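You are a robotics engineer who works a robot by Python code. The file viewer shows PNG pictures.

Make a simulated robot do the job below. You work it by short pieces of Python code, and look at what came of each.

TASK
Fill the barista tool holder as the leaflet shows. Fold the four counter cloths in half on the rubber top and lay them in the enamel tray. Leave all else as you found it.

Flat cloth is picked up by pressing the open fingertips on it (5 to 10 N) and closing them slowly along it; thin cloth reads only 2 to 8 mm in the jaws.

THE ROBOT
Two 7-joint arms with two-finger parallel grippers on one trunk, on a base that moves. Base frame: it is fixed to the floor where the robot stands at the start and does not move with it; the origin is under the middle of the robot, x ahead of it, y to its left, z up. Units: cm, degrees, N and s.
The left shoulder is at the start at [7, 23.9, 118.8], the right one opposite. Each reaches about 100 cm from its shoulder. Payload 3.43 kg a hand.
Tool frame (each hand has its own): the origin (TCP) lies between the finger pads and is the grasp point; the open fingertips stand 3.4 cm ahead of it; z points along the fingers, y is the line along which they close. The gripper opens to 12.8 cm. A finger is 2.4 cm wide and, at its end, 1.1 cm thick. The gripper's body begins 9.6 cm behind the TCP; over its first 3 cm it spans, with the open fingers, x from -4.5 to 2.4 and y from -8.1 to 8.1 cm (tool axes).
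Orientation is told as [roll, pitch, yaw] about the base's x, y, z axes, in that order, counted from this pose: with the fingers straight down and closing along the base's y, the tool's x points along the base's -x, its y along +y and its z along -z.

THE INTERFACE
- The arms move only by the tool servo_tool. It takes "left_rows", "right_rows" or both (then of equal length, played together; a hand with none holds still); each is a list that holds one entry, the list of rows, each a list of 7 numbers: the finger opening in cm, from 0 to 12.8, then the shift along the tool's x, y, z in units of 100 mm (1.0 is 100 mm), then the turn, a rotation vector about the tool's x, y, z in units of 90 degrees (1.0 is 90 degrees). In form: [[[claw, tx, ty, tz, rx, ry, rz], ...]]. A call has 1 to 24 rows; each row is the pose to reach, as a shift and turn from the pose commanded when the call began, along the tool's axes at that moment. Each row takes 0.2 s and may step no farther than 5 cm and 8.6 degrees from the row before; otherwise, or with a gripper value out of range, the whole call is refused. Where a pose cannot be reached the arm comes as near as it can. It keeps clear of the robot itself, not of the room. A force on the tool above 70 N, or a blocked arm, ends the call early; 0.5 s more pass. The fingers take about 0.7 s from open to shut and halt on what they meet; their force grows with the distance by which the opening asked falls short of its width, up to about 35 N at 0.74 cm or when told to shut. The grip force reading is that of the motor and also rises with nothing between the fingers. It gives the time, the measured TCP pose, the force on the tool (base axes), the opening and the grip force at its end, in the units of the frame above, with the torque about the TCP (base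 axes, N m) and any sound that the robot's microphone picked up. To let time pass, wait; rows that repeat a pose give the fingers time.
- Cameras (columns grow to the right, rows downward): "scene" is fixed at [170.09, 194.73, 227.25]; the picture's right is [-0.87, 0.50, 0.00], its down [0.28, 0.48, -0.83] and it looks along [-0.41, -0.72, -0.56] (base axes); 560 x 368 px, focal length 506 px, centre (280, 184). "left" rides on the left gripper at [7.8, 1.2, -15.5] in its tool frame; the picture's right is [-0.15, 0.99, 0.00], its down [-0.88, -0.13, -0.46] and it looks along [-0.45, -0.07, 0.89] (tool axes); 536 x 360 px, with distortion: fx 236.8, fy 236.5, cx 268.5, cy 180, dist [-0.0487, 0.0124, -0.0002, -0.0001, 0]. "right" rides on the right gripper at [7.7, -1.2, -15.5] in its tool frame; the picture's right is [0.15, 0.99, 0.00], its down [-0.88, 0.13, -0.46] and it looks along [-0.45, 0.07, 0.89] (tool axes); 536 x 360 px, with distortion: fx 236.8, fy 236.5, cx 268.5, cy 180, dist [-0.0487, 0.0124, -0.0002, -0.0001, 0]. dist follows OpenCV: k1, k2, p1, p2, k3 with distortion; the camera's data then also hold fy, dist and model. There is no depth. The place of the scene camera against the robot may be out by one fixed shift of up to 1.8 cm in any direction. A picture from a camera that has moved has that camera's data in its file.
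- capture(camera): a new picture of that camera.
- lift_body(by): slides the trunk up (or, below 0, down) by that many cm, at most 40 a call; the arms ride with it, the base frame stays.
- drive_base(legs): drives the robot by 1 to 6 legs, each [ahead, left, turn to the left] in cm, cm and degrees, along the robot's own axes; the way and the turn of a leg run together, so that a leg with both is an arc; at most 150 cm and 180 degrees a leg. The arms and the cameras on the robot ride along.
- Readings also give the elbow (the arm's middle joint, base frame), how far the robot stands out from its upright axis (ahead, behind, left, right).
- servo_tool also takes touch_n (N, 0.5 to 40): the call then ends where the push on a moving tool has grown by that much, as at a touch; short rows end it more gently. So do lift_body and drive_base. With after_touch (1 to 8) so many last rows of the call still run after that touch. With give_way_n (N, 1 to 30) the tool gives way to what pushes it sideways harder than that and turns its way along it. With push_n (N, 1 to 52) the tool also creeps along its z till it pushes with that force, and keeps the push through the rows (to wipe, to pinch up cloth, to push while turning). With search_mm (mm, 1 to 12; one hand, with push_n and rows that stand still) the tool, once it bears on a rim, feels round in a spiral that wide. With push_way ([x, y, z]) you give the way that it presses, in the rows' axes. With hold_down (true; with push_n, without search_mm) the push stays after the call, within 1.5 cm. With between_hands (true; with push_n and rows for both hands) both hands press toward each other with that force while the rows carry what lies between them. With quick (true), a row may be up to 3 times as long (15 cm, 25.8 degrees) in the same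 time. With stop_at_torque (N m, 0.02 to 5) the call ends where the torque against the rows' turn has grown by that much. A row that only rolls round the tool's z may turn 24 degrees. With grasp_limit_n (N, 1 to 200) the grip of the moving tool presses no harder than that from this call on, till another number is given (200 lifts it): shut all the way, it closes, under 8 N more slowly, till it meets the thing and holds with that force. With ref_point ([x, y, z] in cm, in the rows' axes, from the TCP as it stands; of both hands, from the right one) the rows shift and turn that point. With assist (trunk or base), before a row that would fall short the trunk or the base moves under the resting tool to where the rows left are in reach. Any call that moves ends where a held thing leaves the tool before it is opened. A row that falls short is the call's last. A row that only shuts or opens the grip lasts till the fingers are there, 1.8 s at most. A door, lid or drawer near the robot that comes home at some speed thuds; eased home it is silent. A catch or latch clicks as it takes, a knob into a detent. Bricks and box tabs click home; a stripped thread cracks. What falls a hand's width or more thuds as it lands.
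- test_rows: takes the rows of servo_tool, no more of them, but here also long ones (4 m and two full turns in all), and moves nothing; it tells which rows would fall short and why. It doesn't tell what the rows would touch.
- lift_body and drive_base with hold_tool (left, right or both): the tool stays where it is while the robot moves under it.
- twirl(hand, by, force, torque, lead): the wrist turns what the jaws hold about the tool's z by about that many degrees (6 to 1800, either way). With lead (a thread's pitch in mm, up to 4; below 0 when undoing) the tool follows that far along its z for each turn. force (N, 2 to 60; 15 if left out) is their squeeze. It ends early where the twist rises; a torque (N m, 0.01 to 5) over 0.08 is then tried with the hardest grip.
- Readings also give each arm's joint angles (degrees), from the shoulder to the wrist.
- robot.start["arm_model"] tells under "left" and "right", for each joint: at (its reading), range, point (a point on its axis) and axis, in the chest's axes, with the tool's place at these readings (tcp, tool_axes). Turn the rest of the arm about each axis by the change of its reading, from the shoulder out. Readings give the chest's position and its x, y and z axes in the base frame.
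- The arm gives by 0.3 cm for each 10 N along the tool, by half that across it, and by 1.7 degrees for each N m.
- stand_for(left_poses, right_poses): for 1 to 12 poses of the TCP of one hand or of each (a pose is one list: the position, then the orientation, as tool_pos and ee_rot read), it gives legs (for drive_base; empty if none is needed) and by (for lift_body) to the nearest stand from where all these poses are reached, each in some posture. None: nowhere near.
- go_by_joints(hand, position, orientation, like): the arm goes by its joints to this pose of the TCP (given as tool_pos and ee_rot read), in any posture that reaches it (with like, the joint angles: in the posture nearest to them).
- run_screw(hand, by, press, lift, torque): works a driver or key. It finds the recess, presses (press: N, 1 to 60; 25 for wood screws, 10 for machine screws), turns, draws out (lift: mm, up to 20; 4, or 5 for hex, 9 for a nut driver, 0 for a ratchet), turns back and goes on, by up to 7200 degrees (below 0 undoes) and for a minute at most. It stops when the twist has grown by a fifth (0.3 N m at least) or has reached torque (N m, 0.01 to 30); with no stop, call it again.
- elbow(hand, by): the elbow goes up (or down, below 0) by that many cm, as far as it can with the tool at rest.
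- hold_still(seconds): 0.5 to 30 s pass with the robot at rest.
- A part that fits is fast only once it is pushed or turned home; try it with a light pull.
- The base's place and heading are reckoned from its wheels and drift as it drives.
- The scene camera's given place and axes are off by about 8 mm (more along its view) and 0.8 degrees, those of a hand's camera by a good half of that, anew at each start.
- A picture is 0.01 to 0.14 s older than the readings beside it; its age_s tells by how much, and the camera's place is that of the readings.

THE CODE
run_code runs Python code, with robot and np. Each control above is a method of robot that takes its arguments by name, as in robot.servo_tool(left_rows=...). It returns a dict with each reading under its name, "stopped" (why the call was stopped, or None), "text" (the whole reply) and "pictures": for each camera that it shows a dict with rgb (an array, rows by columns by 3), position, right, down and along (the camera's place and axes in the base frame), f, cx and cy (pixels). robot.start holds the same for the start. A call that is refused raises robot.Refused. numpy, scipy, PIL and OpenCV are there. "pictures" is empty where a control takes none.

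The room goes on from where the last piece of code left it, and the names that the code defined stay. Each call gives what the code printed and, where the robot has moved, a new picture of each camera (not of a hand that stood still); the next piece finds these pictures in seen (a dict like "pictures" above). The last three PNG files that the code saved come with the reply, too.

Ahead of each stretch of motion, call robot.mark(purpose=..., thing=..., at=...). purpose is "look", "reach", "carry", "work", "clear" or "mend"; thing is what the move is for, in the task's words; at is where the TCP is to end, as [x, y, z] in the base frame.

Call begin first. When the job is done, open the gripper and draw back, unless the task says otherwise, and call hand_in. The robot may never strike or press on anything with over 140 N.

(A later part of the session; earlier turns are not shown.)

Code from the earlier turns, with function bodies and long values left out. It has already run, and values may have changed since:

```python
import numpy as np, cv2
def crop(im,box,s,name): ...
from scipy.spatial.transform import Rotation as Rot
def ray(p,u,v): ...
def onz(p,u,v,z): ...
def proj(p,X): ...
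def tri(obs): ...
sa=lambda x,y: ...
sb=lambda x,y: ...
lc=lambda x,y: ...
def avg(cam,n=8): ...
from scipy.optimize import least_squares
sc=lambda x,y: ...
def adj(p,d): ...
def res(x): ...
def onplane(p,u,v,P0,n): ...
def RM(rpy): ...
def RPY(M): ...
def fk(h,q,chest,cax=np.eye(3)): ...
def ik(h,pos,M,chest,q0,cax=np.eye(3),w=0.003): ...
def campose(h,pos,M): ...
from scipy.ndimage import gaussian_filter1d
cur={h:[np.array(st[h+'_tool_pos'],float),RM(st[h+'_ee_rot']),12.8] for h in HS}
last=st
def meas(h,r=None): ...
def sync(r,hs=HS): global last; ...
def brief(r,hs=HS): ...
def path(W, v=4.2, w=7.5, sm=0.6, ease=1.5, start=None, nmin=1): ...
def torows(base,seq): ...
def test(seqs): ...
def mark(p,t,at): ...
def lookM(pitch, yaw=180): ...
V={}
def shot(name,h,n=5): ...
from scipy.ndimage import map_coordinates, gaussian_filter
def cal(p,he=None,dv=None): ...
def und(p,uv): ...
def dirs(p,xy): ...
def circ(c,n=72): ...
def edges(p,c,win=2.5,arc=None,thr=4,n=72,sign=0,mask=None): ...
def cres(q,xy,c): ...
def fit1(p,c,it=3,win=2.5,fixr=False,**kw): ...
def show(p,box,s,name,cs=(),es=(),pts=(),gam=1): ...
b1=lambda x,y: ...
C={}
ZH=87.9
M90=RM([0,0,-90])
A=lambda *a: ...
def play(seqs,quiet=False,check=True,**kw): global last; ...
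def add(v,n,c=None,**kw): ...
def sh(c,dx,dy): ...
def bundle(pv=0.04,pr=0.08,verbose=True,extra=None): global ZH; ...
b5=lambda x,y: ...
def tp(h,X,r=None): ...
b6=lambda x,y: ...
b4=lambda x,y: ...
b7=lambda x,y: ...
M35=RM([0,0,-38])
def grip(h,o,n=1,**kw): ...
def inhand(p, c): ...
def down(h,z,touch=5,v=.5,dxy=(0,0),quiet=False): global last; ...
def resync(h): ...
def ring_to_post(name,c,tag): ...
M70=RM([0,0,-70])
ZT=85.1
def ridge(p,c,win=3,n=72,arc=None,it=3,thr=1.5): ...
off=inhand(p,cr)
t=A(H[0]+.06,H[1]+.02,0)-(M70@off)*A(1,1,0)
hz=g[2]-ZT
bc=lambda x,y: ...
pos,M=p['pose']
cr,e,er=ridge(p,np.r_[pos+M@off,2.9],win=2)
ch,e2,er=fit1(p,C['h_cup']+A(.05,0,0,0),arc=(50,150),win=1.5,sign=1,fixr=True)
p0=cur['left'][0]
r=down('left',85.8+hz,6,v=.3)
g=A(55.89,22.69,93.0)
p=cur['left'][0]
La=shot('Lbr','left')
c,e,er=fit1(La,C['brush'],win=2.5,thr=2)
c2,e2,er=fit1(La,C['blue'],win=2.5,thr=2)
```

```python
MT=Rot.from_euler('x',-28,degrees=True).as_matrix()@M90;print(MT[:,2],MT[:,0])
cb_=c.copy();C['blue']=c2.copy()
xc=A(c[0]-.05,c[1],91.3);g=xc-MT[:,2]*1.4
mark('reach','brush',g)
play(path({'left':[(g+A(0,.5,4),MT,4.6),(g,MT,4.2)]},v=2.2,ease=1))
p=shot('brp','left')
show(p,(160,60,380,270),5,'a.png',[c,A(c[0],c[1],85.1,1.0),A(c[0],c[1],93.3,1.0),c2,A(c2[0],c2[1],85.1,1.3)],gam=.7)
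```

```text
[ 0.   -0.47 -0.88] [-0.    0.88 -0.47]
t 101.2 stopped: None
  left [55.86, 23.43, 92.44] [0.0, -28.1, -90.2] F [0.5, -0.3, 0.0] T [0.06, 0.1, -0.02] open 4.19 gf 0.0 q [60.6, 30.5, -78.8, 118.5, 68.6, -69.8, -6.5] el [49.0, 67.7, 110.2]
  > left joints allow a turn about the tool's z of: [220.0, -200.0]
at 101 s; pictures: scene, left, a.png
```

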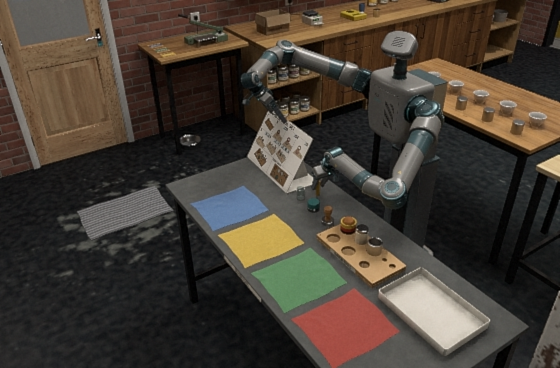

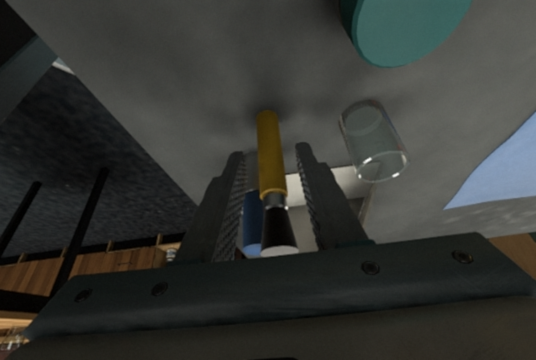

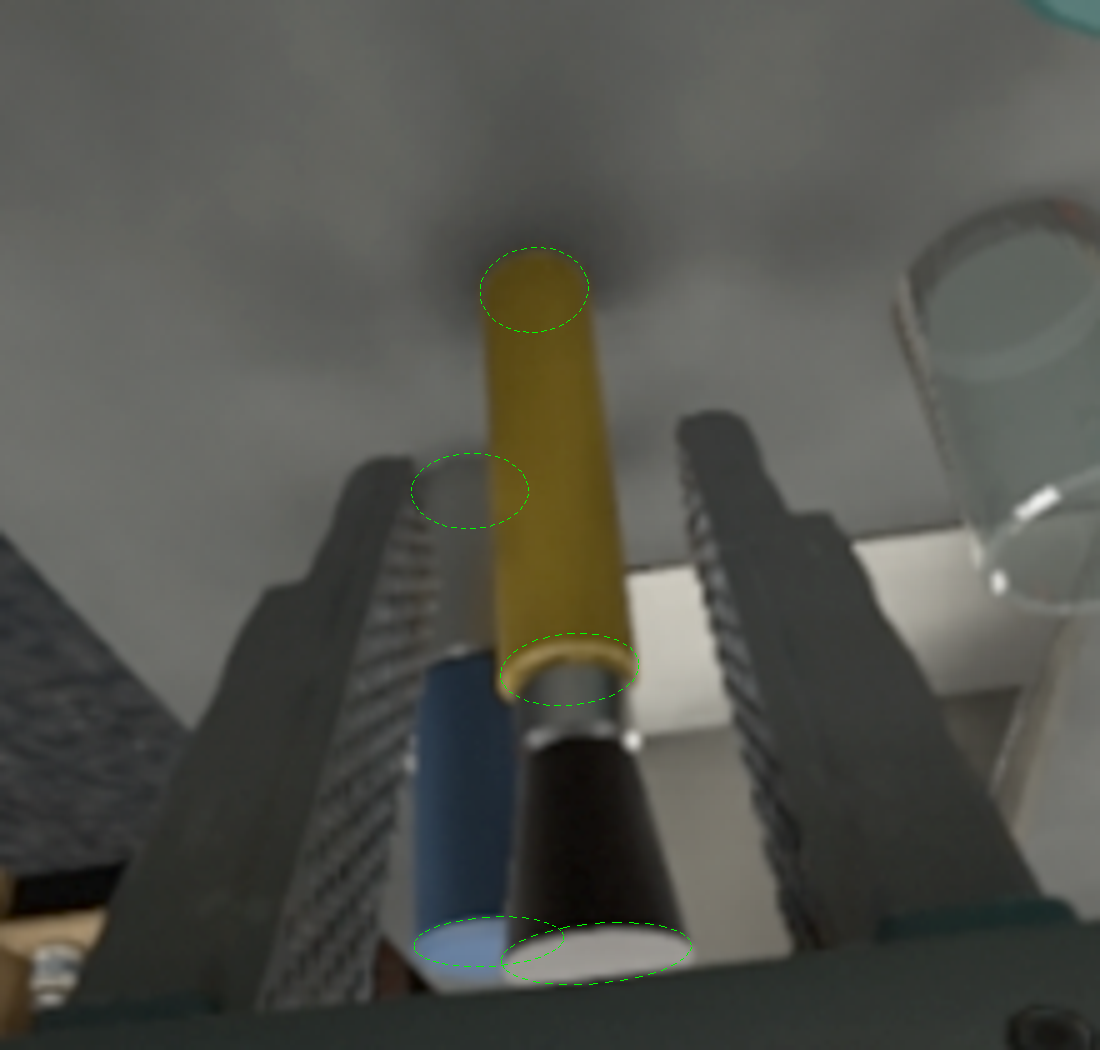

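```python
r=grip('left',0,grasp_limit_n=18)
assert 1.5<r['left_opening']<2.2
p=shot('brg','left')
ct,e,er=fit1(p,cb_,win=2,thr=3,fixr=True);print('top',ct,er)
def side(p,a,b,r,fr=np.linspace(.05,.9,12),win=3):
    # silhouette of a cylinder a->b: returns offsets (cm) of its middle, across the view
    q=cal(p);im=p['rgb'].astype(float);out=[];s=np.arange(-win-1,win+1.01,.1)
    for f in fr:
        X=a+(b-a)*f;n=np.cross(b-a,X-q['position']);n/=np.linalg.norm(n);o=[]
        for sg in(1,-1):
            u0=proj(q,X+sg*r*n)[0];du=(proj(q,X+sg*r*n+.1*n)[0]-u0)/.1;k=np.linalg.norm(du);w=u0+s[:,None]*du/k
            pr=np.stack([map_coordinates(im[:,:,j],[w[:,1],w[:,0]],order=1) for j in range(3)],1)
            m=np.linalg.norm(gaussian_filter1d(pr,6,axis=0,order=1,mode='nearest'),axis=1);j=10+np.argmax(m[10:-10]);o.append(sg*r+s[j]/k)
        out.append((f,(o[0]+o[1])/2,(o[0]-o[1])/2))
    return np.array(out).T,n
print(side(p,A(*cb_[:2],85.1),A(*cb_[:2],93.3),1.0))
offb=inhand(p,A(*cb_[:2],ZT));offt=inhand(p,A(*cb_[:2],93.3));print(offb)
H=C['h_brush'];tb=A(H[0],H[1],ZH+.8)-MT@offb
mark('carry','brush',tb-A(0,0,2.4))
play(path({'left':[(g+A(0,.5,8),MT,0),(g+A(0,14,12.5),MT,0),(A(tb[0]-1,tb[1]-4,g[2]+12.5),MT,0),(tb+A(0,0,5),MT,0),(tb,MT,0)]},v=4.2))
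p=shot('brh','left');pos,M=p['pose'];a=pos+M@offb;b=pos+M@offt;print(a,b)
print(side(p,a,b,1.0))
for n in('h_brush','h_blue','h_glass'):print(n,fit1(p,C[n],win=1.5)[0]-C[n])
show(p,(190,40,360,270),5,'a.png',[np.r_[a,1.0],np.r_[b,1.0]]+[C[k] for k in('h_brush','h_blue','h_glass')],gam=.7)
show(p,(240,90,300,150),14,'b.png',gam=.7)
```

```text
t 102.8 stopped: None
  left [55.89, 23.47, 92.46] [-0.3, -28.0, -90.0] F [0.7, -0.4, -0.2] T [0.07, 0.14, -0.05] open 1.9 gf 17.2 q [60.7, 30.4, -78.8, 118.3, 68.9, -70.0, -6.5] el [49.0, 67.6, 110.3]
  > left joints allow a turn about the tool's z of: [220.0, -200.0]
top [56.08 22.77 97.47  1.19] 2.078146522631236
(array([[ 0.05,  0.13,  0.2 ,  0.28,  0.36,  0.44,  0.51,  0.59,  0.67,  0.75,  0.82,  0.9 ],
       [-0.05, -0.04, -0.04, -0.04, -0.04, -0.06, -0.01, -0.12, -0.07, -0.11, -0.09, -0.08],
       [ 0.96,  0.97,  0.98,  0.99,  0.99,  0.96,  0.98,  1.  ,  0.95,  1.02,  0.98,  0.97]]), array([ 1.  , -0.07,  0.  ]))
[2.79 0.04 6.85]
t 107.8 stopped: None
  left [60.12, 79.49, 96.05] [-0.3, -28.0, -90.1] F [0.6, 0.1, -0.4] T [-0.02, 0.14, -0.05] open 1.9 gf 16.8 q [55.5, 76.8, -63.9, 82.3, 111.9, -80.4, -90.3] el [26.4, 89.8, 122.6]
  > left joints allow a turn about the tool's z of: [80.0, -260.0]
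[60.13 78.74 88.69] [60.13 78.74 96.89]
(array([[ 0.05,  0.13,  0.2 ,  0.28,  0.36,  0.44,  0.51,  0.59,  0.67,  0.75,  0.82,  0.9 ],
       [-0.05, -0.05, -0.05, -0.05, -0.04, -0.03, -0.12, -0.13, -0.06, -0.14, -0.08, -0.14],
       [ 0.99,  0.98,  0.98,  0.98,  1.01,  1.  ,  1.12,  1.12,  1.  ,  1.06,  0.97,  1.07]]), array([ 1.  , -0.07,  0.  ]))
h_brush [0.01 0.04 0.   0.01]
h_blue [0.02 0.05 0.   0.  ]
h_glass [ 0.02  0.07  0.   -0.01]
at 108 s; pictures: scene, left, a.png, b.png
```

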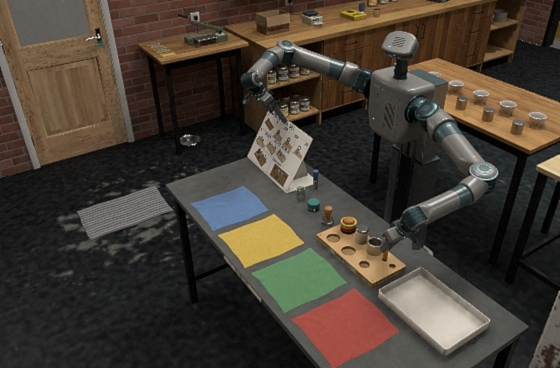

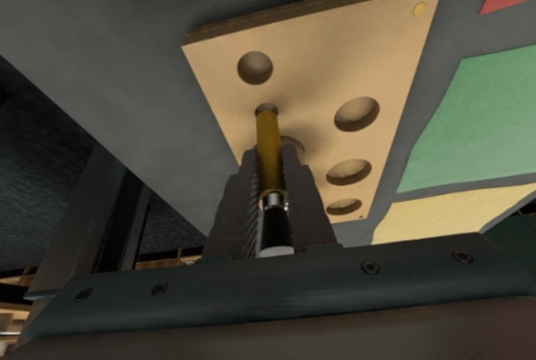

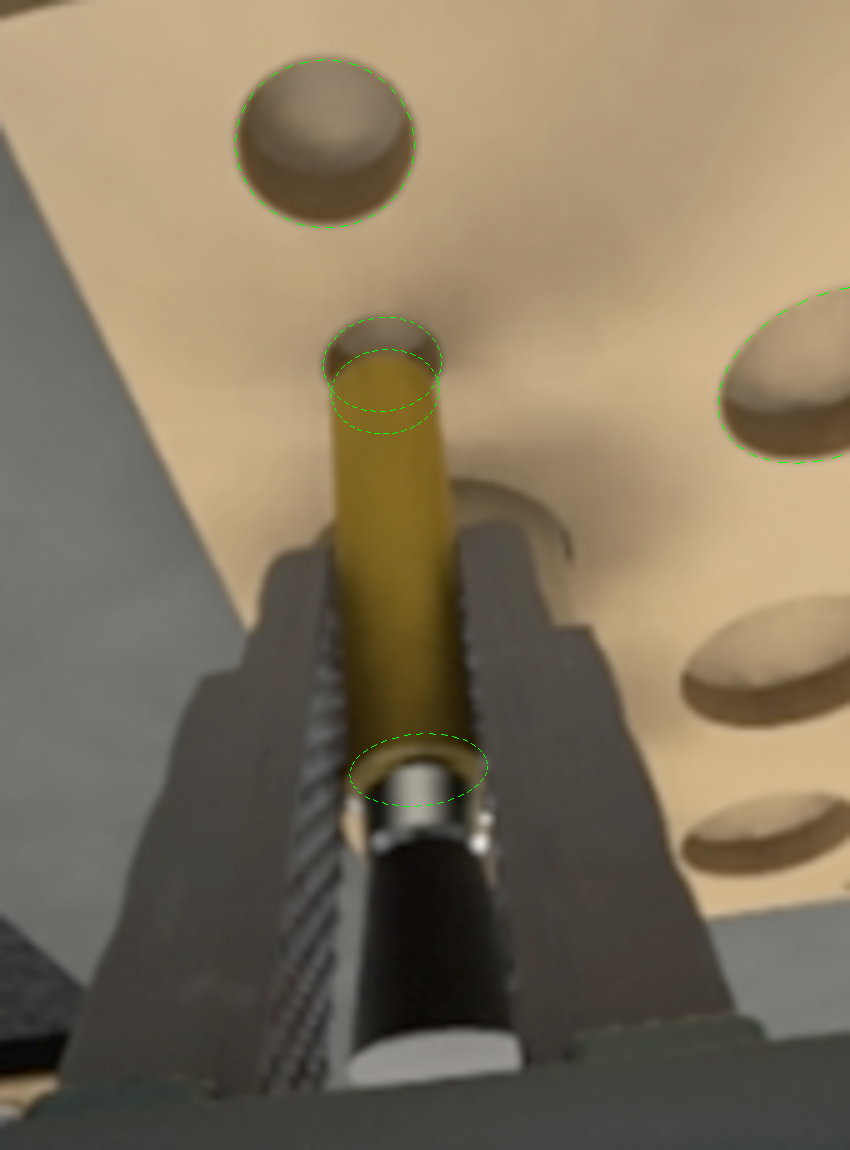

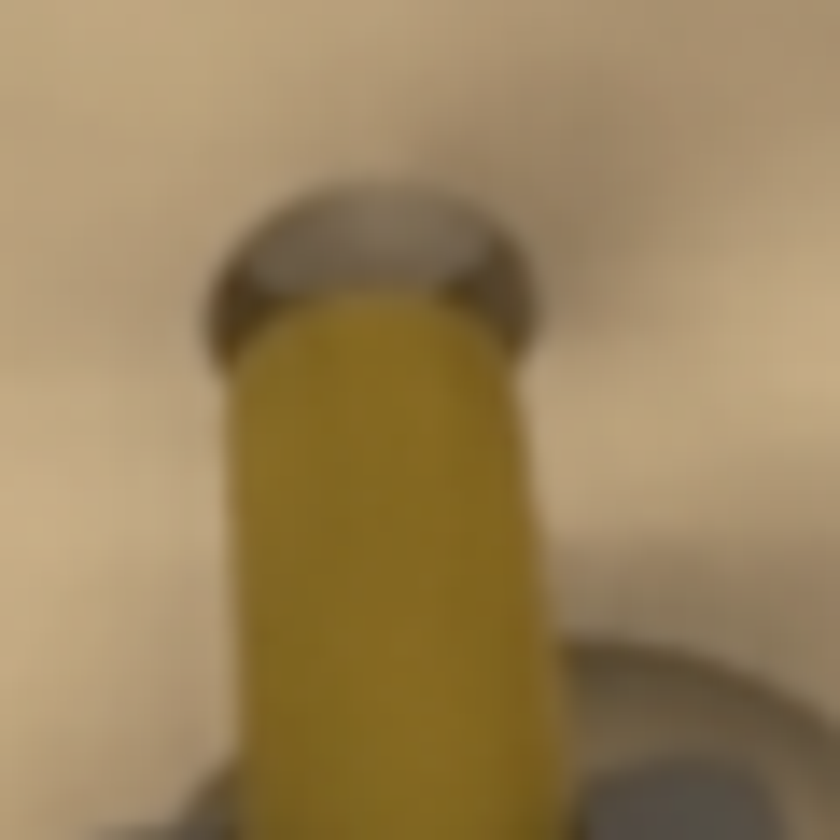

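```python
hz=g[2]-ZT
r=down('left',85.8+hz,4,v=.3,dxy=(.05,0));pos,M=meas('left');print('bottom at',pos+M@offb)
```

```text
t 110.5 stopped: stopped in row 10 (left hand): the force on the tool changed by as much as was asked; the commanded pose now lies on the row's line, as far along as the tool got
  left [60.17, 79.47, 93.62] [-0.4, -28.1, -90.0] F [0.2, -0.1, 1.5] T [0.07, 0.18, -0.07] open 1.9 gf 16.9 q [53.3, 75.7, -64.2, 80.8, 111.7, -78.4, -91.9] el [26.8, 89.6, 121.6]
  > left joints allow a turn about the tool's z of: [80.0, -260.0]
  > stopped in row 10 (left hand): the force on the tool changed by as much as was asked; the commanded pose now lies on the row's line, as far along as the tool got
bottom at [60.17 78.71 86.26]
at 111 s; pictures: scene, left
```

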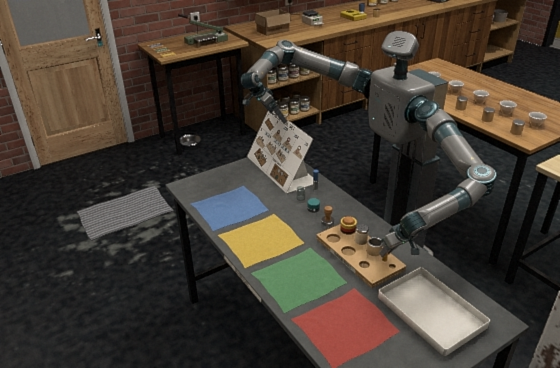

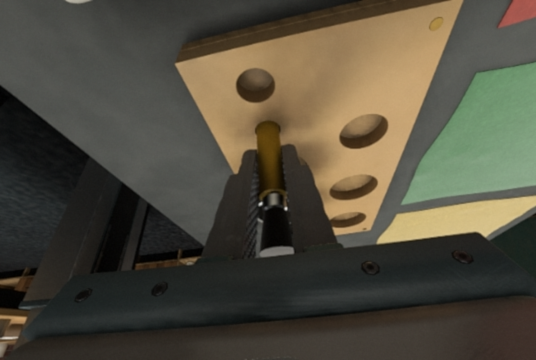

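```python
mark('clear','brush',cur['left'][0]+A(0,3,11))
grip('left',4.6,quiet=True)
cu=C['blue'].copy();xc=A(cu[0],cu[1],92.8);g=xc-MT[:,2]*1.4;p=cur['left'][0]
mark('reach','needle tool',g)
play(path({'left':[(p+A(0,2,7),MT,4.6),(p+A(-.5,0,12),MT,4.6),(p+A(-2,-10,12.5),MT,5),(g+A(0,9,9),MT,5.2),(g-MT[:,2]*6,MT,5.2)]}))
p=shot('blp','left')
c,e,er=fit1(p,cu,win=2.5,thr=2);print(c,er,len(e))
print(side(p,A(*cu[:2],89),A(*cu[:2],95),1.3))
show(p,(160,40,380,270),5,'a.png',[cu,A(cu[0],cu[1],85.1,1.3)],[e],gam=.7)
```

```text
t 116.4 stopped: None
  left [53.66, 20.8, 99.2] [-0.2, -27.8, -90.0] F [1.0, -0.8, -0.3] T [0.12, 0.18, -0.07] open 5.19 gf 0.0 q [65.2, 26.2, -75.1, 123.7, 71.8, -76.9, 2.4] el [51.6, 64.8, 112.7]
  > left joints allow a turn about the tool's z of: [180.0, -180.0]
[53.64 17.3  95.32  1.35] 0.3104796744394331 65
(array([[ 0.05,  0.13,  0.2 ,  0.28,  0.36,  0.44,  0.51,  0.59,  0.67,  0.75,  0.82,  0.9 ],
       [-0.03, -0.02, -0.01, -0.02, -0.01, -0.02, -0.01, -0.01, -0.  , -0.01, -0.01, -0.  ],
       [ 1.28,  1.25,  1.26,  1.26,  1.28,  1.26,  1.27,  1.27,  1.29,  1.28,  1.28,  1.28]]), array([ 1.  , -0.06,  0.  ]))
at 116 s; pictures: scene, left, a.png
```

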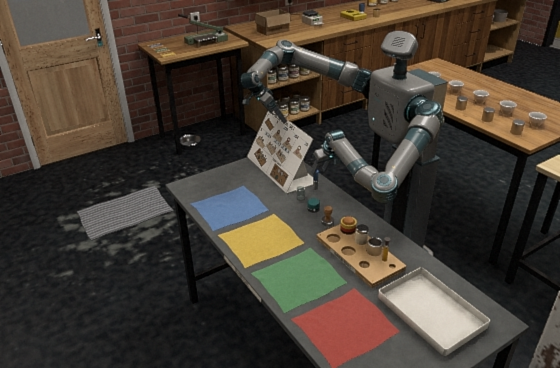

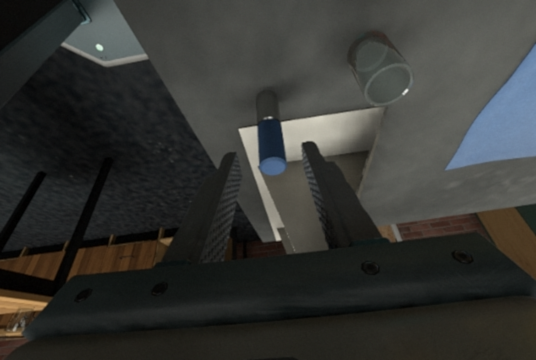

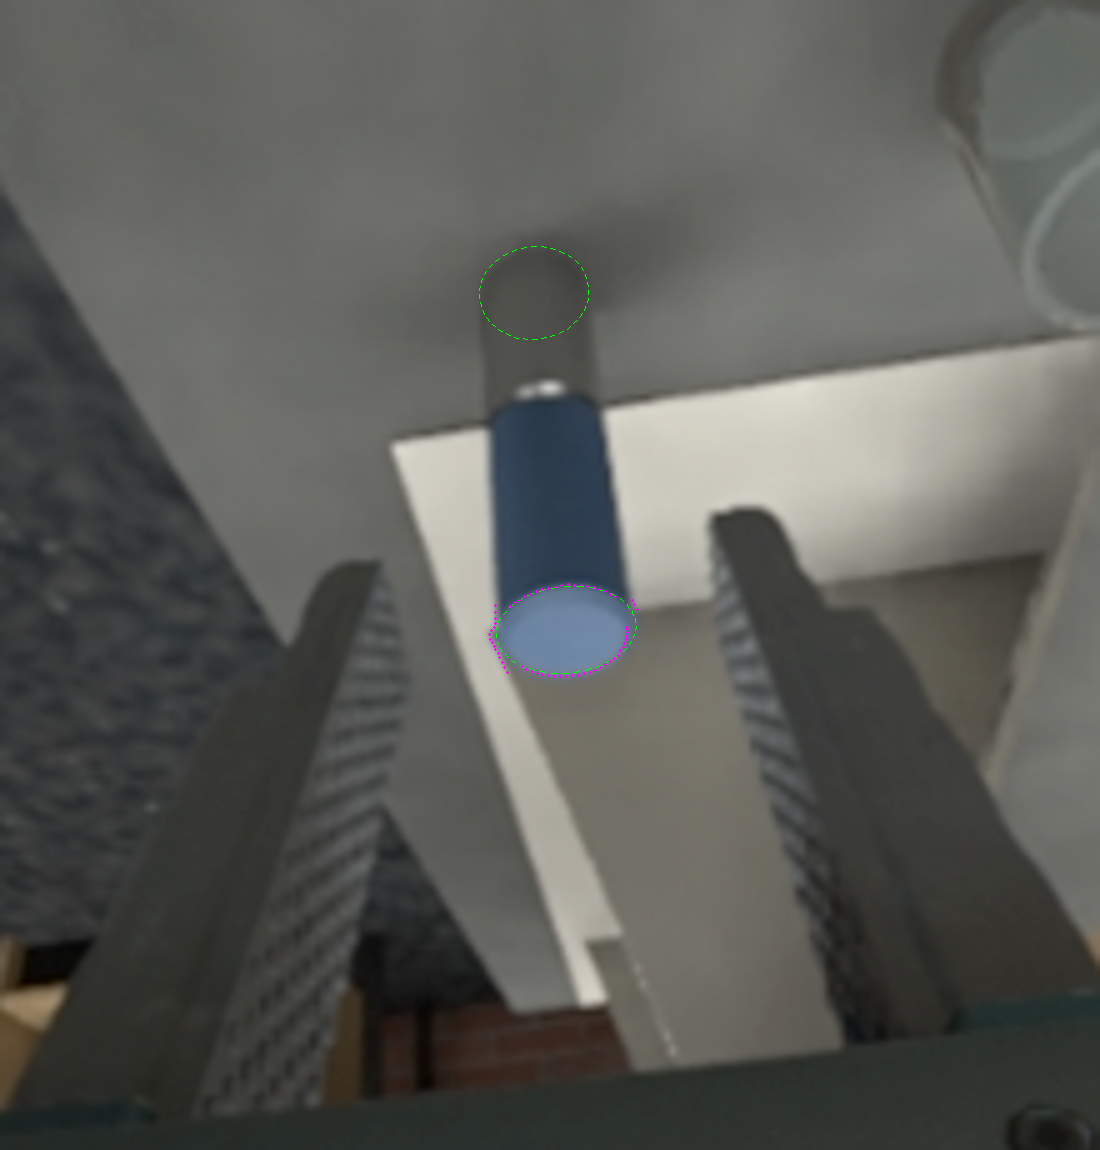

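```python
mark('reach','needle tool',g)
play(path({'left':[(g,MT,4.6)]},v=2.2,ease=1),quiet=True)
r=grip('left',0,grasp_limit_n=18)
assert 2.1<r['left_opening']<2.8
p=shot('blg','left')
print(side(p,A(*cu[:2],85.3),A(*cu[:2],95),1.3))
offb=inhand(p,A(*cu[:2],ZT));offt=inhand(p,A(*cu[:2],95.3));print(offb)
H=C['h_blue'];tb=A(H[0]+.02,H[1]+.03,ZH+.8)-MT@offb
mark('carry','needle tool',tb-A(0,0,2.4))
play(path({'left':[(g+A(0,1.5,4),MT,0),(g+A(0,18,11),MT,0),(A(54.5,tb[1]-3,g[2]+11),MT,0),(tb+A(0,0,5),MT,0),(tb,MT,0)]},v=4.2))
p=shot('blh','left');pos,M=p['pose'];a=pos+M@offb;b=pos+M@offt;print(a,b)
print(side(p,a,b,1.3))
for n in('h_blue','h_glass'):print(n,fit1(p,C[n],win=1.5)[0]-C[n])
show(p,(190,40,360,270),5,'a.png',[np.r_[a,1.3],np.r_[b,1.3]]+[C[k] for k in('h_blue','h_glass')],gam=.7)
show(p,(240,85,300,145),14,'b.png',gam=.7)
```

```text
t 118.8 stopped: None
  left [53.7, 18.02, 93.91] [-0.2, -27.7, -90.0] F [1.0, -0.3, -0.1] T [0.08, 0.17, -0.07] open 2.51 gf 17.4 q [60.9, 22.8, -78.5, 119.0, 65.5, -74.2, 1.0] el [51.0, 62.4, 109.4]
  > left joints allow a turn about the tool's z of: [260.0, -200.0]
(array([[ 0.05,  0.13,  0.2 ,  0.28,  0.36,  0.44,  0.51,  0.59,  0.67,  0.75,  0.82,  0.9 ],
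       [-0.05, -0.04, -0.05, -0.04, -0.1 , -0.02, -0.  , -0.01, -0.12, -0.04, -0.02, -0.01],
       [ 1.27,  1.28,  1.29,  1.28,  1.19,  1.27,  1.25,  1.26,  1.35,  1.26,  1.26,  1.28]]), array([ 1.  , -0.07,  0.  ]))
[3.48 0.01 8.12]
t 124.3 stopped: None
  left [59.81, 84.02, 97.43] [-0.1, -27.9, -90.0] F [0.6, -0.1, -0.5] T [0.04, 0.14, -0.06] open 2.51 gf 16.6 q [55.8, 77.1, -61.7, 75.4, 112.2, -85.3, -96.0] el [26.3, 89.9, 122.9]
  > left joints allow a turn about the tool's z of: [70.0, -270.0]
[59.81 83.29 88.62] [59.79 83.33 98.82]
(array([[ 0.05,  0.13,  0.2 ,  0.28,  0.36,  0.44,  0.51,  0.59,  0.67,  0.75,  0.82,  0.9 ],
       [-0.04, -0.02, -0.01,  0.02,  0.01, -0.01,  0.07, -0.12, -0.03, -0.12, -0.1 , -0.03],
       [ 1.28,  1.26,  1.26,  1.32,  1.27,  1.25,  1.31,  1.42,  1.28,  1.37,  1.35,  1.29]]), array([ 1.  , -0.07,  0.  ]))
h_blue [0.02 0.06 0.   0.03]
h_glass [ 0.02  0.1   0.   -0.02]
at 124 s; pictures: scene, left, a.png, b.png
```

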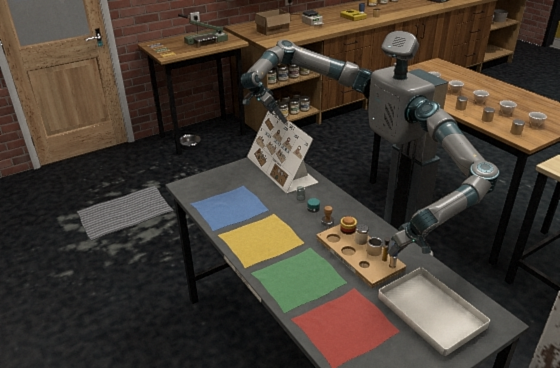

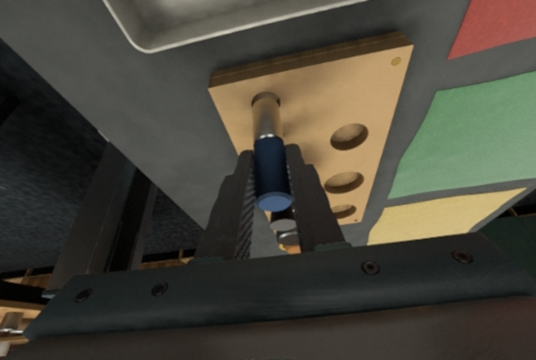

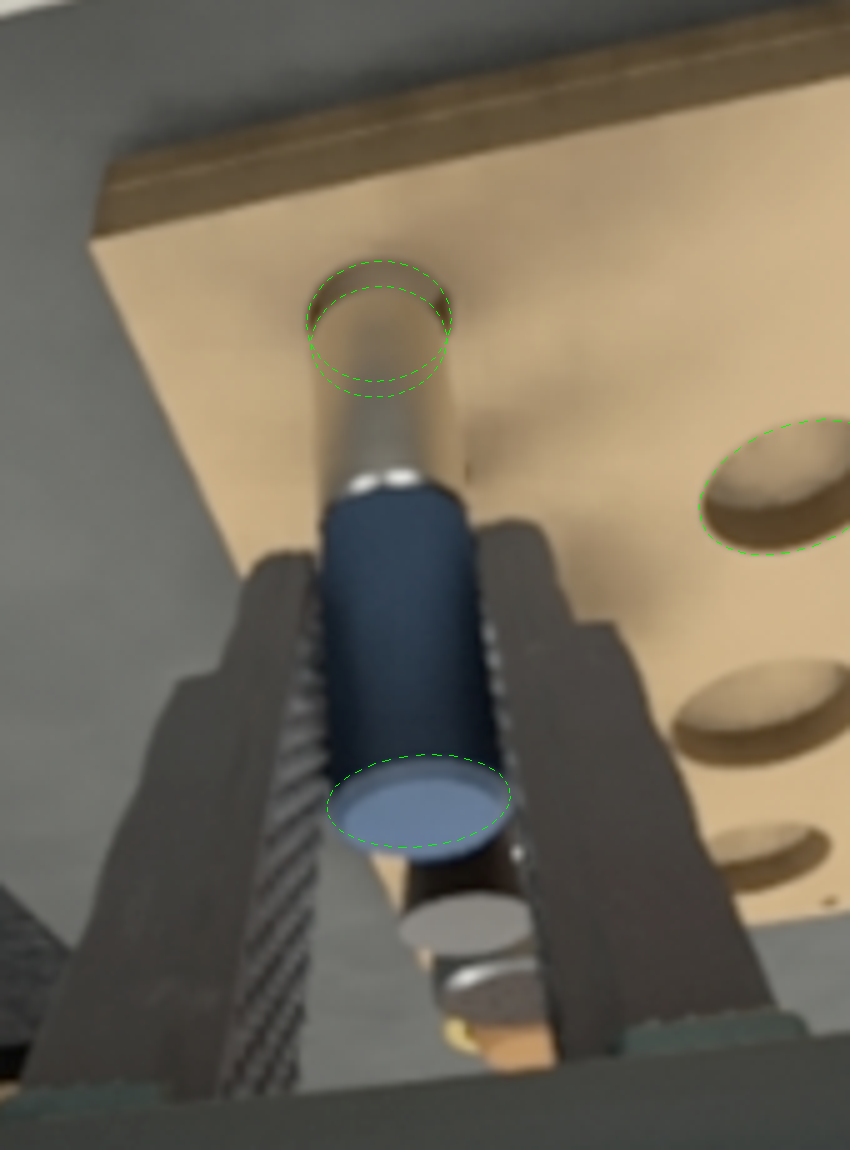

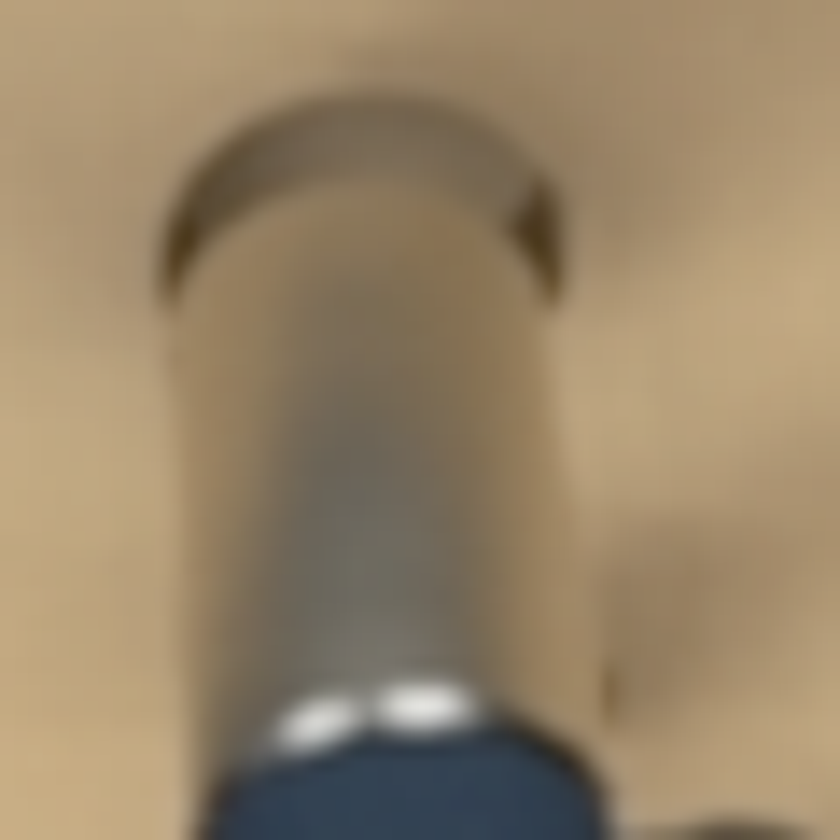

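```python
hz=g[2]-ZT
r=down('left',85.8+hz,4,v=.3,dxy=(.07,-.03));pos,M=meas('left');print('bottom at',pos+M@offb)
for v in('Lbr','blp','L7','L8'):
    try: print(v,ridge(V[v],A(64.65,21.12,91.02,2.0),win=3,thr=1)[0])
    except Exception as ex: print(v,ex)
```

```text
t 127.1 stopped: stopped in row 10 (left hand): the force on the tool changed by as much as was asked; the commanded pose now lies on the row's line, as far along as the tool got
  left [59.96, 83.97, 95.09] [-0.2, -28.0, -90.0] F [0.1, -0.2, 1.3] T [0.03, 0.19, -0.06] open 2.51 gf 17.0 q [53.7, 76.0, -61.9, 73.8, 112.1, -83.4, -97.6] el [26.7, 89.7, 122.0]
  > left joints allow a turn about the tool's z of: [70.0, -270.0]
  > stopped in row 10 (left hand): the force on the tool changed by as much as was asked; the commanded pose now lies on the row's line, as far along as the tool got
bottom at [59.94 83.23 86.28]
Lbr [64.75 21.13 91.02  1.98]
blp [64.81 21.07 91.02  1.97]
L7 [64.62 20.69 91.02  2.09]
L8 [64.59 20.81 91.02  1.97]
at 127 s; pictures: scene, left
```

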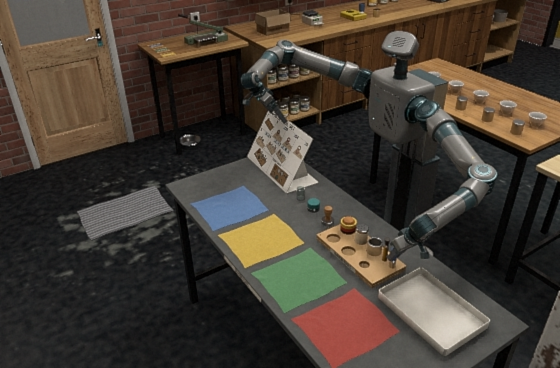

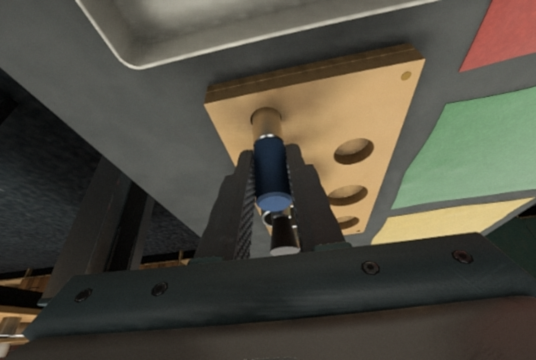

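```python
mark('clear','needle tool',cur['left'][0]+A(0,3,9))
grip('left',4.8,quiet=True)
MG=Rot.from_euler('x',-12,degrees=True).as_matrix()@M90
cg=A(64.75,21.12,91.02,1.98);xc=A(cg[0],cg[1],89.5);g=xc-MG[:,2]*1.8;p=cur['left'][0]
mark('reach','glass',g)
play(path({'left':[(p+A(0,2,6),MT,4.8),(p+A(3,0,11),MT,5),(p+A(6,-10,11),MT,5.5),(g+A(0,8,10),MG,6.4),(g-MG[:,2]*5,MG,6.4)]}))
p=shot('glp','left')
c,e,er=ridge(p,cg,win=3,thr=1);print(c,er,len(e))
show(p,(160,20,380,270),4.5,'a.png',[c,A(c[0],c[1],85.1,2.1),C['teal']],[e],gam=.7)
show(p,(220,90,320,200),9,'b.png')
```

```text
t 133.2 stopped: None
  left [64.76, 22.52, 96.07] [-0.1, -11.7, -90.1] F [0.3, -0.3, 0.2] T [0.07, 0.06, -0.02] open 6.5 gf 0.1 q [69.7, 18.7, -76.7, 100.3, 74.4, -87.9, -11.9] el [54.3, 59.4, 114.9]
  > left joints allow a turn about the tool's z of: [160.0, -190.0]
[64.63 21.02 91.02  1.99] 0.2186575422050555 68
at 133 s; pictures: scene, left, a.png, b.png
```

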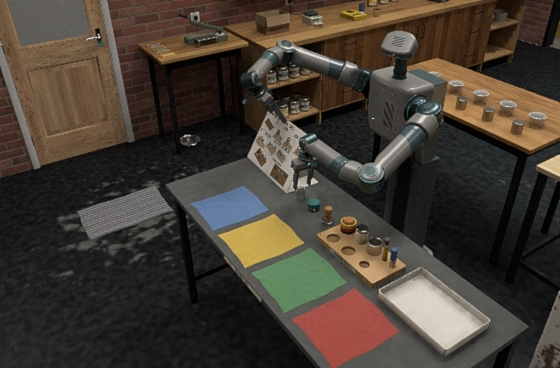

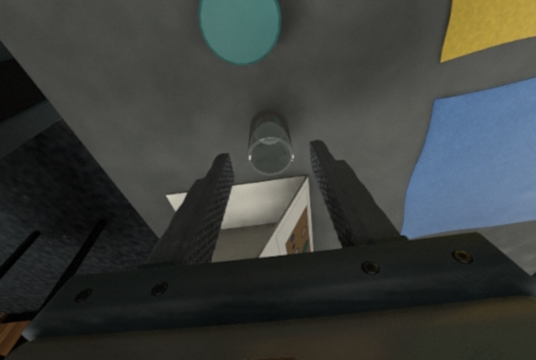

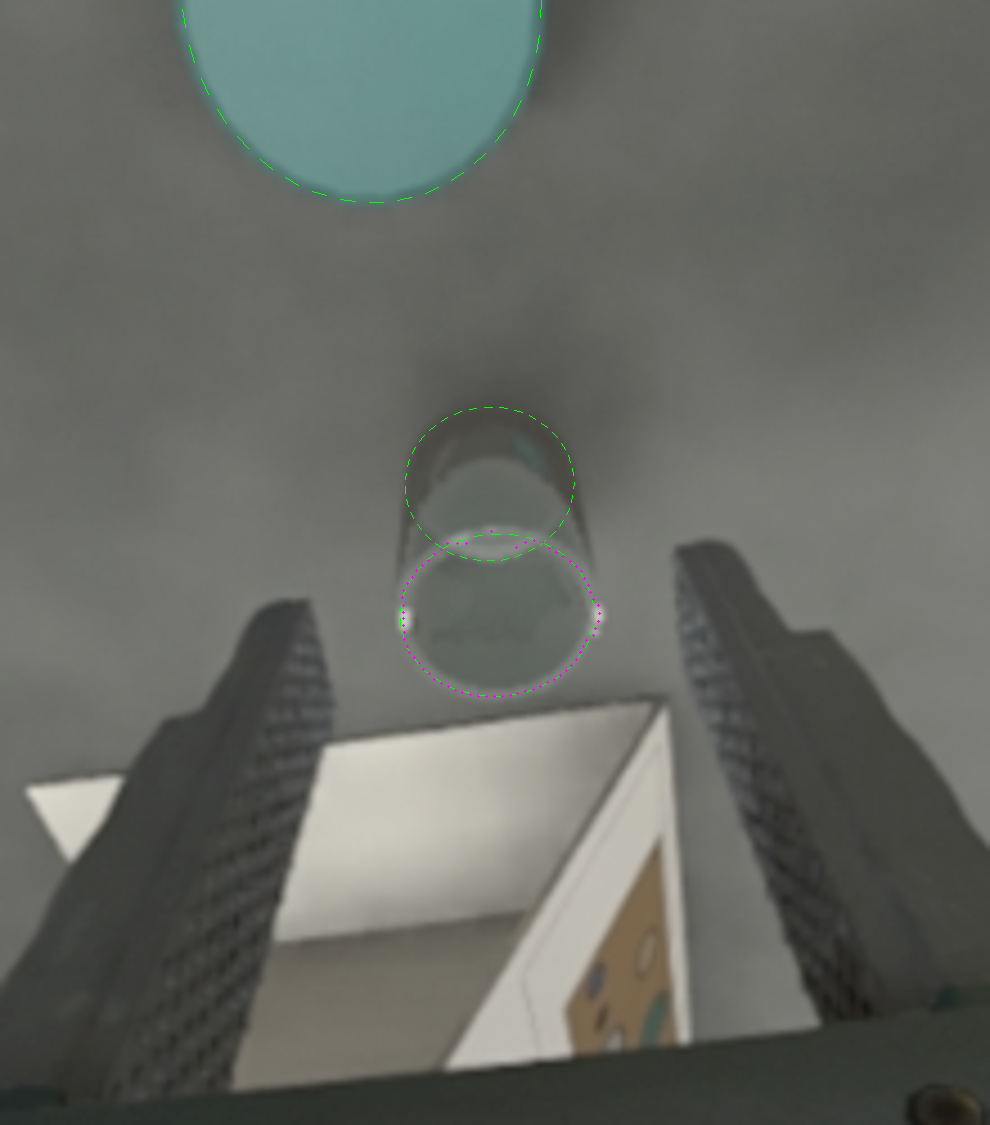

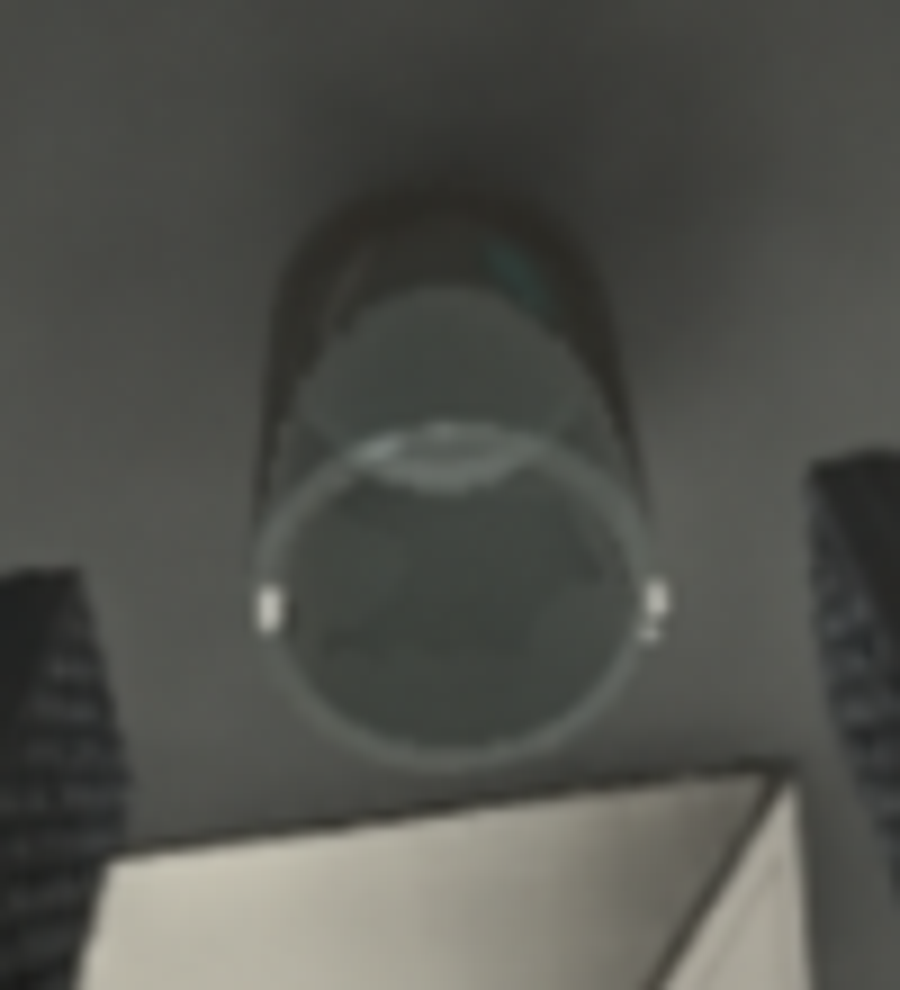

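```python
def joint(obs,c):
    s=least_squares(lambda x:np.concatenate([cres(cal(p),und(p,e),x) for p,e in obs]),c,loss='cauchy',f_scale=.3);return s.x,np.median(abs(s.fun))
ob=[]
for v,arc in(('Lbr',None),('blp',None),('glp',(125,415)),('L8',None),('R1',None)):
    cc,e,er=ridge(V[v],A(64.66,21.17,91.2,1.98),win=2,thr=1,arc=arc);ob.append((V[v],e));print(v,cc,len(e),er)
cg,er=joint(ob,A(64.66,21.17,91.2,1.98));print(cg,er)
xc=A(cg[0]-.05,cg[1],89.5);g=xc-MG[:,2]*1.8
mark('reach','glass',g)
play(path({'left':[(g,MG,6.0)]},v=2.2,ease=1),quiet=True)
r=grip('left',0,grasp_limit_n=12)
assert 3.7<r['left_opening']<4.5
p=shot('glg','left');cr,e,er=ridge(p,cg,win=2.5,thr=1);print(cr,er,len(e))
offb=inhand(p,A(*cg[:2],ZT));offt=inhand(p,cg);print(offb,offt,inhand(p,cr))
H=C['h_glass'];tb=A(H[0]+.03,H[1]+.03,ZH+.8)-MG@offb
mark('carry','glass',tb-A(0,0,2.4))
play(path({'left':[(g+A(0,1,5),MG,0),(g+A(5,12,11),MG,0),(A(70.5,tb[1]-5,g[2]+11),MG,0),(tb+A(0,0,4),MG,0),(tb,MG,0)]},v=4.2))
p=shot('glh','left');pos,M=p['pose'];a=pos+M@offb;b=pos+M@offt;print(a,b,H)
cr,e,er=ridge(p,np.r_[b,cg[3]],win=2.5,thr=1);print(cr,er,len(e))
for n in('h_glass','h_teal'):print(n,fit1(p,C[n],win=1.5)[0]-C[n])
show(p,(200,70,340,240),6,'a.png',[np.r_[a,2.1],cr]+[C[k] for k in('h_teal','h_glass')],[e],gam=.7)
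show(p,(225,100,315,200),10,'b.png')
```

```text
Lbr [64.7  21.19 91.2   1.96] 71 0.1257474926152671
blp [64.71 21.21 91.2   1.95] 72 0.16606260107319581
glp [64.65 21.14 91.2   1.97] 59 0.21174604554328685
L8 [64.6  21.02 91.2   1.94] 53 0.37691162121772304
R1 [64.67 21.13 91.2   1.96] 72 0.20306158384899425
[64.66 21.2  91.26  1.96] 0.3165168634648754
t 136.1 stopped: None
  left [64.62, 21.59, 91.14] [0.1, -11.7, -90.2] F [0.0, 0.3, 0.4] T [0.06, 0.12, -0.01] open 4.14 gf 9.7 q [66.0, 17.5, -78.9, 97.6, 70.0, -84.5, -13.3] el [53.5, 58.5, 112.2]
  > left joints allow a turn about the tool's z of: [160.0, -200.0]
[64.59 21.17 91.26  1.93] 0.29954217182477455 55
[0.84 0.03 5.99] [-0.41  0.04 -0.03] [-0.44 -0.03 -0.03]
t 140.9 stopped: None
  left [68.83, 77.19, 94.64] [0.0, -11.9, -90.2] F [0.4, 0.1, -0.7] T [0.0, 0.08, -0.02] open 4.13 gf 10.6 q [64.4, 64.4, -67.7, 78.4, 91.3, -84.1, -78.7] el [34.9, 86.1, 120.5]
  > left joints allow a turn about the tool's z of: [90.0, -250.0]
[68.86 76.77 88.6 ] [68.87 76.8  94.76] [68.83 76.72 87.87  2.22]
[68.82 76.68 94.76  2.14] 1.1230533889071277 33
h_glass [0.05 0.02 0.   0.01]
h_teal [ 0.06  0.03  0.   -0.01]
at 141 s; pictures: scene, left, a.png, b.png
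```

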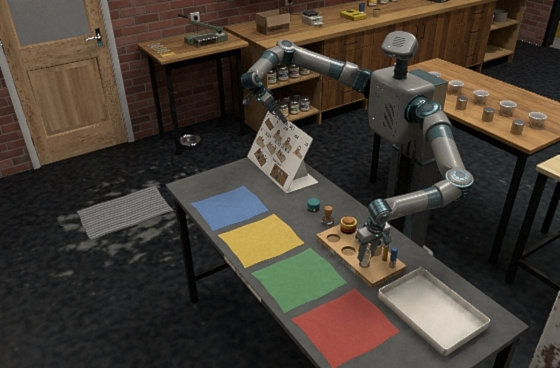

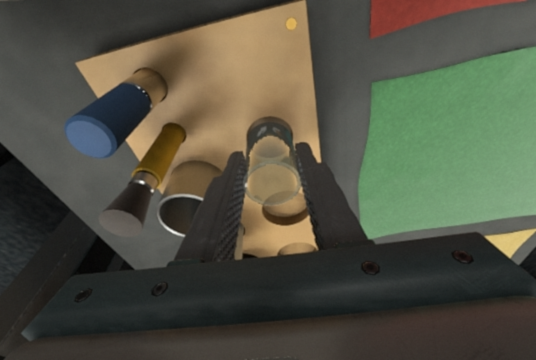

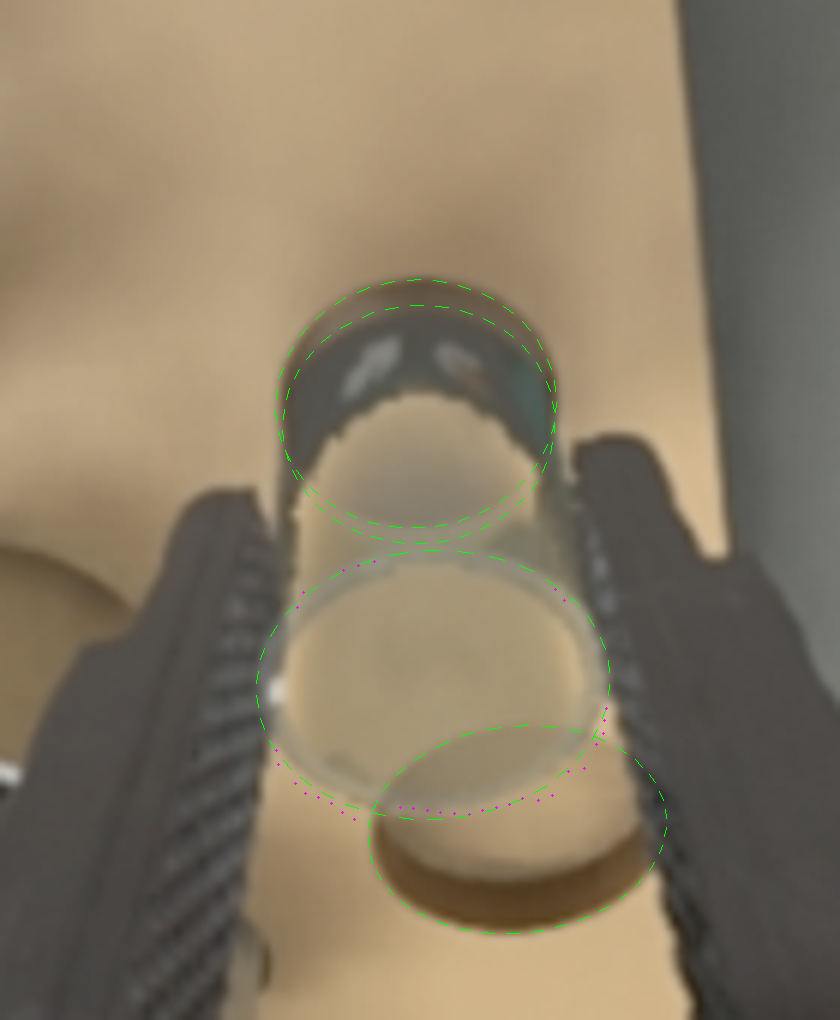

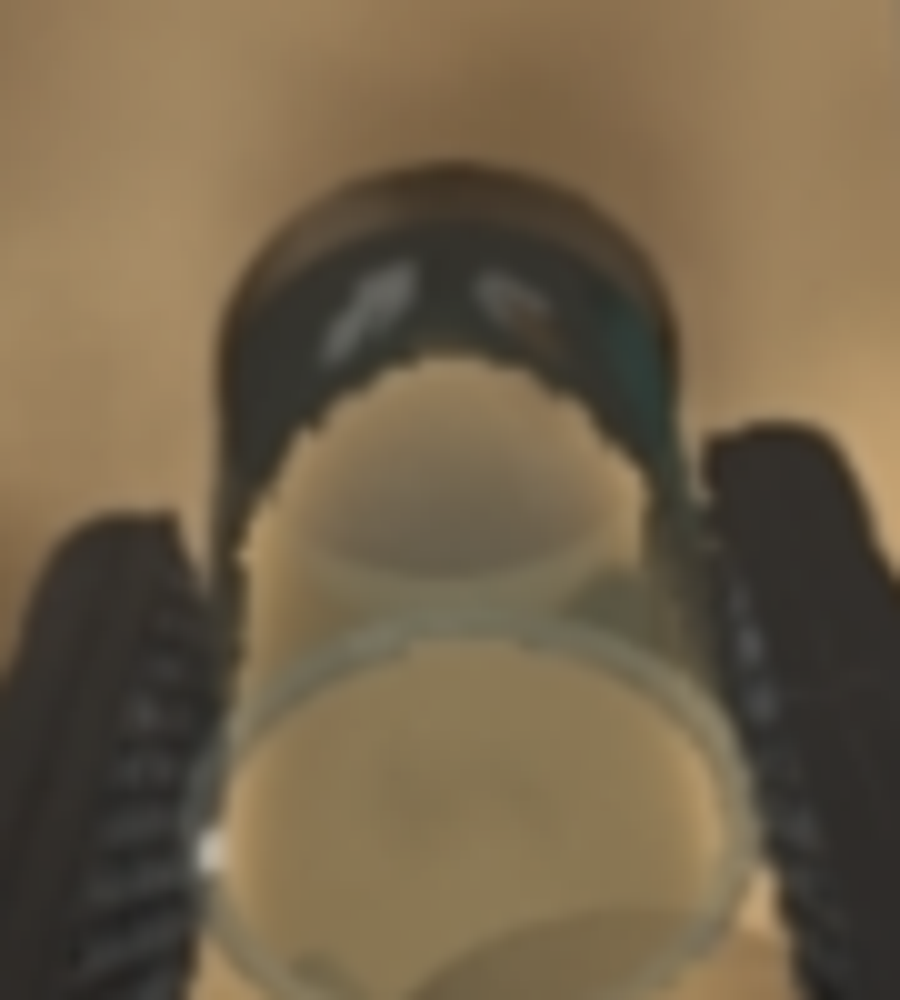

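```python
hz=g[2]-ZT
r=down('left',85.8+hz,4,v=.3,dxy=(.02,.02));pos,M=meas('left');print('bottom at',pos+M@offb)
```

```text
t 143.6 stopped: stopped in row 10 (left hand): the force on the tool changed by as much as was asked; the commanded pose now lies on the row's line, as far along as the tool got
  left [68.87, 77.26, 92.33] [0.0, -11.9, -90.2] F [0.1, -0.3, -0.7] T [0.07, 0.04, -0.01] open 4.13 gf 10.4 q [62.3, 63.6, -67.8, 77.1, 90.7, -82.0, -79.7] el [35.0, 85.8, 119.6]
  > left joints allow a turn about the tool's z of: [90.0, -250.0]
  > stopped in row 10 (left hand): the force on the tool changed by as much as was asked; the commanded pose now lies on the row's line, as far along as the tool got
bottom at [68.9  76.84 86.29]
at 144 s; pictures: scene, left
```

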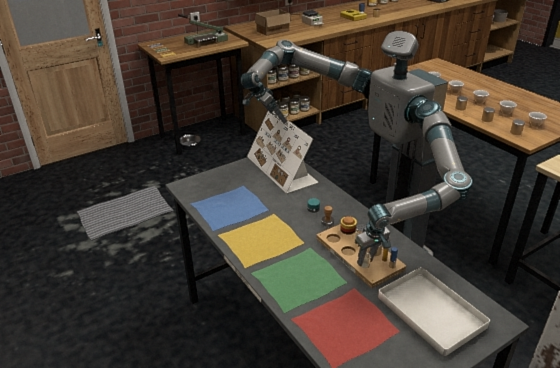

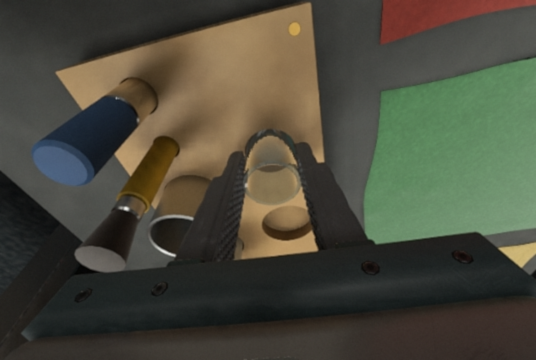

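```python
mark('clear','glass',cur['left'][0]+A(0,0,8))
grip('left',6.0,quiet=True)
ct=C['teal'].copy();g=A(ct[0],ct[1],90.6);p=cur['left'][0]
mark('reach','distributor',g)
play(path({'left':[(p+A(0,1,7),MG,6.0),(p+A(1,-8,9),MG,6.5),(g+A(1,4,9.5),M35,8.0),(g+A(0,0,3.6),M35,8.0)]}))
p=shot('tlp','left')
c,e,er=fit1(p,ct,win=2);print(c,er,len(e))
c3,e3,er=fit1(p,ct+A(0,0,.1,-.2),win=1.2,thr=1.5);print(c3,er,len(e3))
show(p,(200,80,340,220),7,'a.png',[c,A(c[0],c[1],85.1,2.9)],[e,e3],gam=.7)
```

```text
t 148.6 stopped: None
  left [64.09, 31.68, 94.11] [0.1, 0.1, -38.2] F [0.0, -0.3, 0.5] T [0.06, -0.02, 0.0] open 8.04 gf 0.1 q [67.8, 24.4, -76.6, 104.3, 70.9, -98.4, 38.2] el [52.7, 63.5, 114.1]
  > left joints allow a turn about the tool's z of: [210.0, -140.0]
[64.01 31.62 89.44  2.85] 0.25911169837596826 65
[64.12 31.66 89.54  2.72] 0.12215792982760995 65
at 149 s; pictures: scene, left, a.png
```

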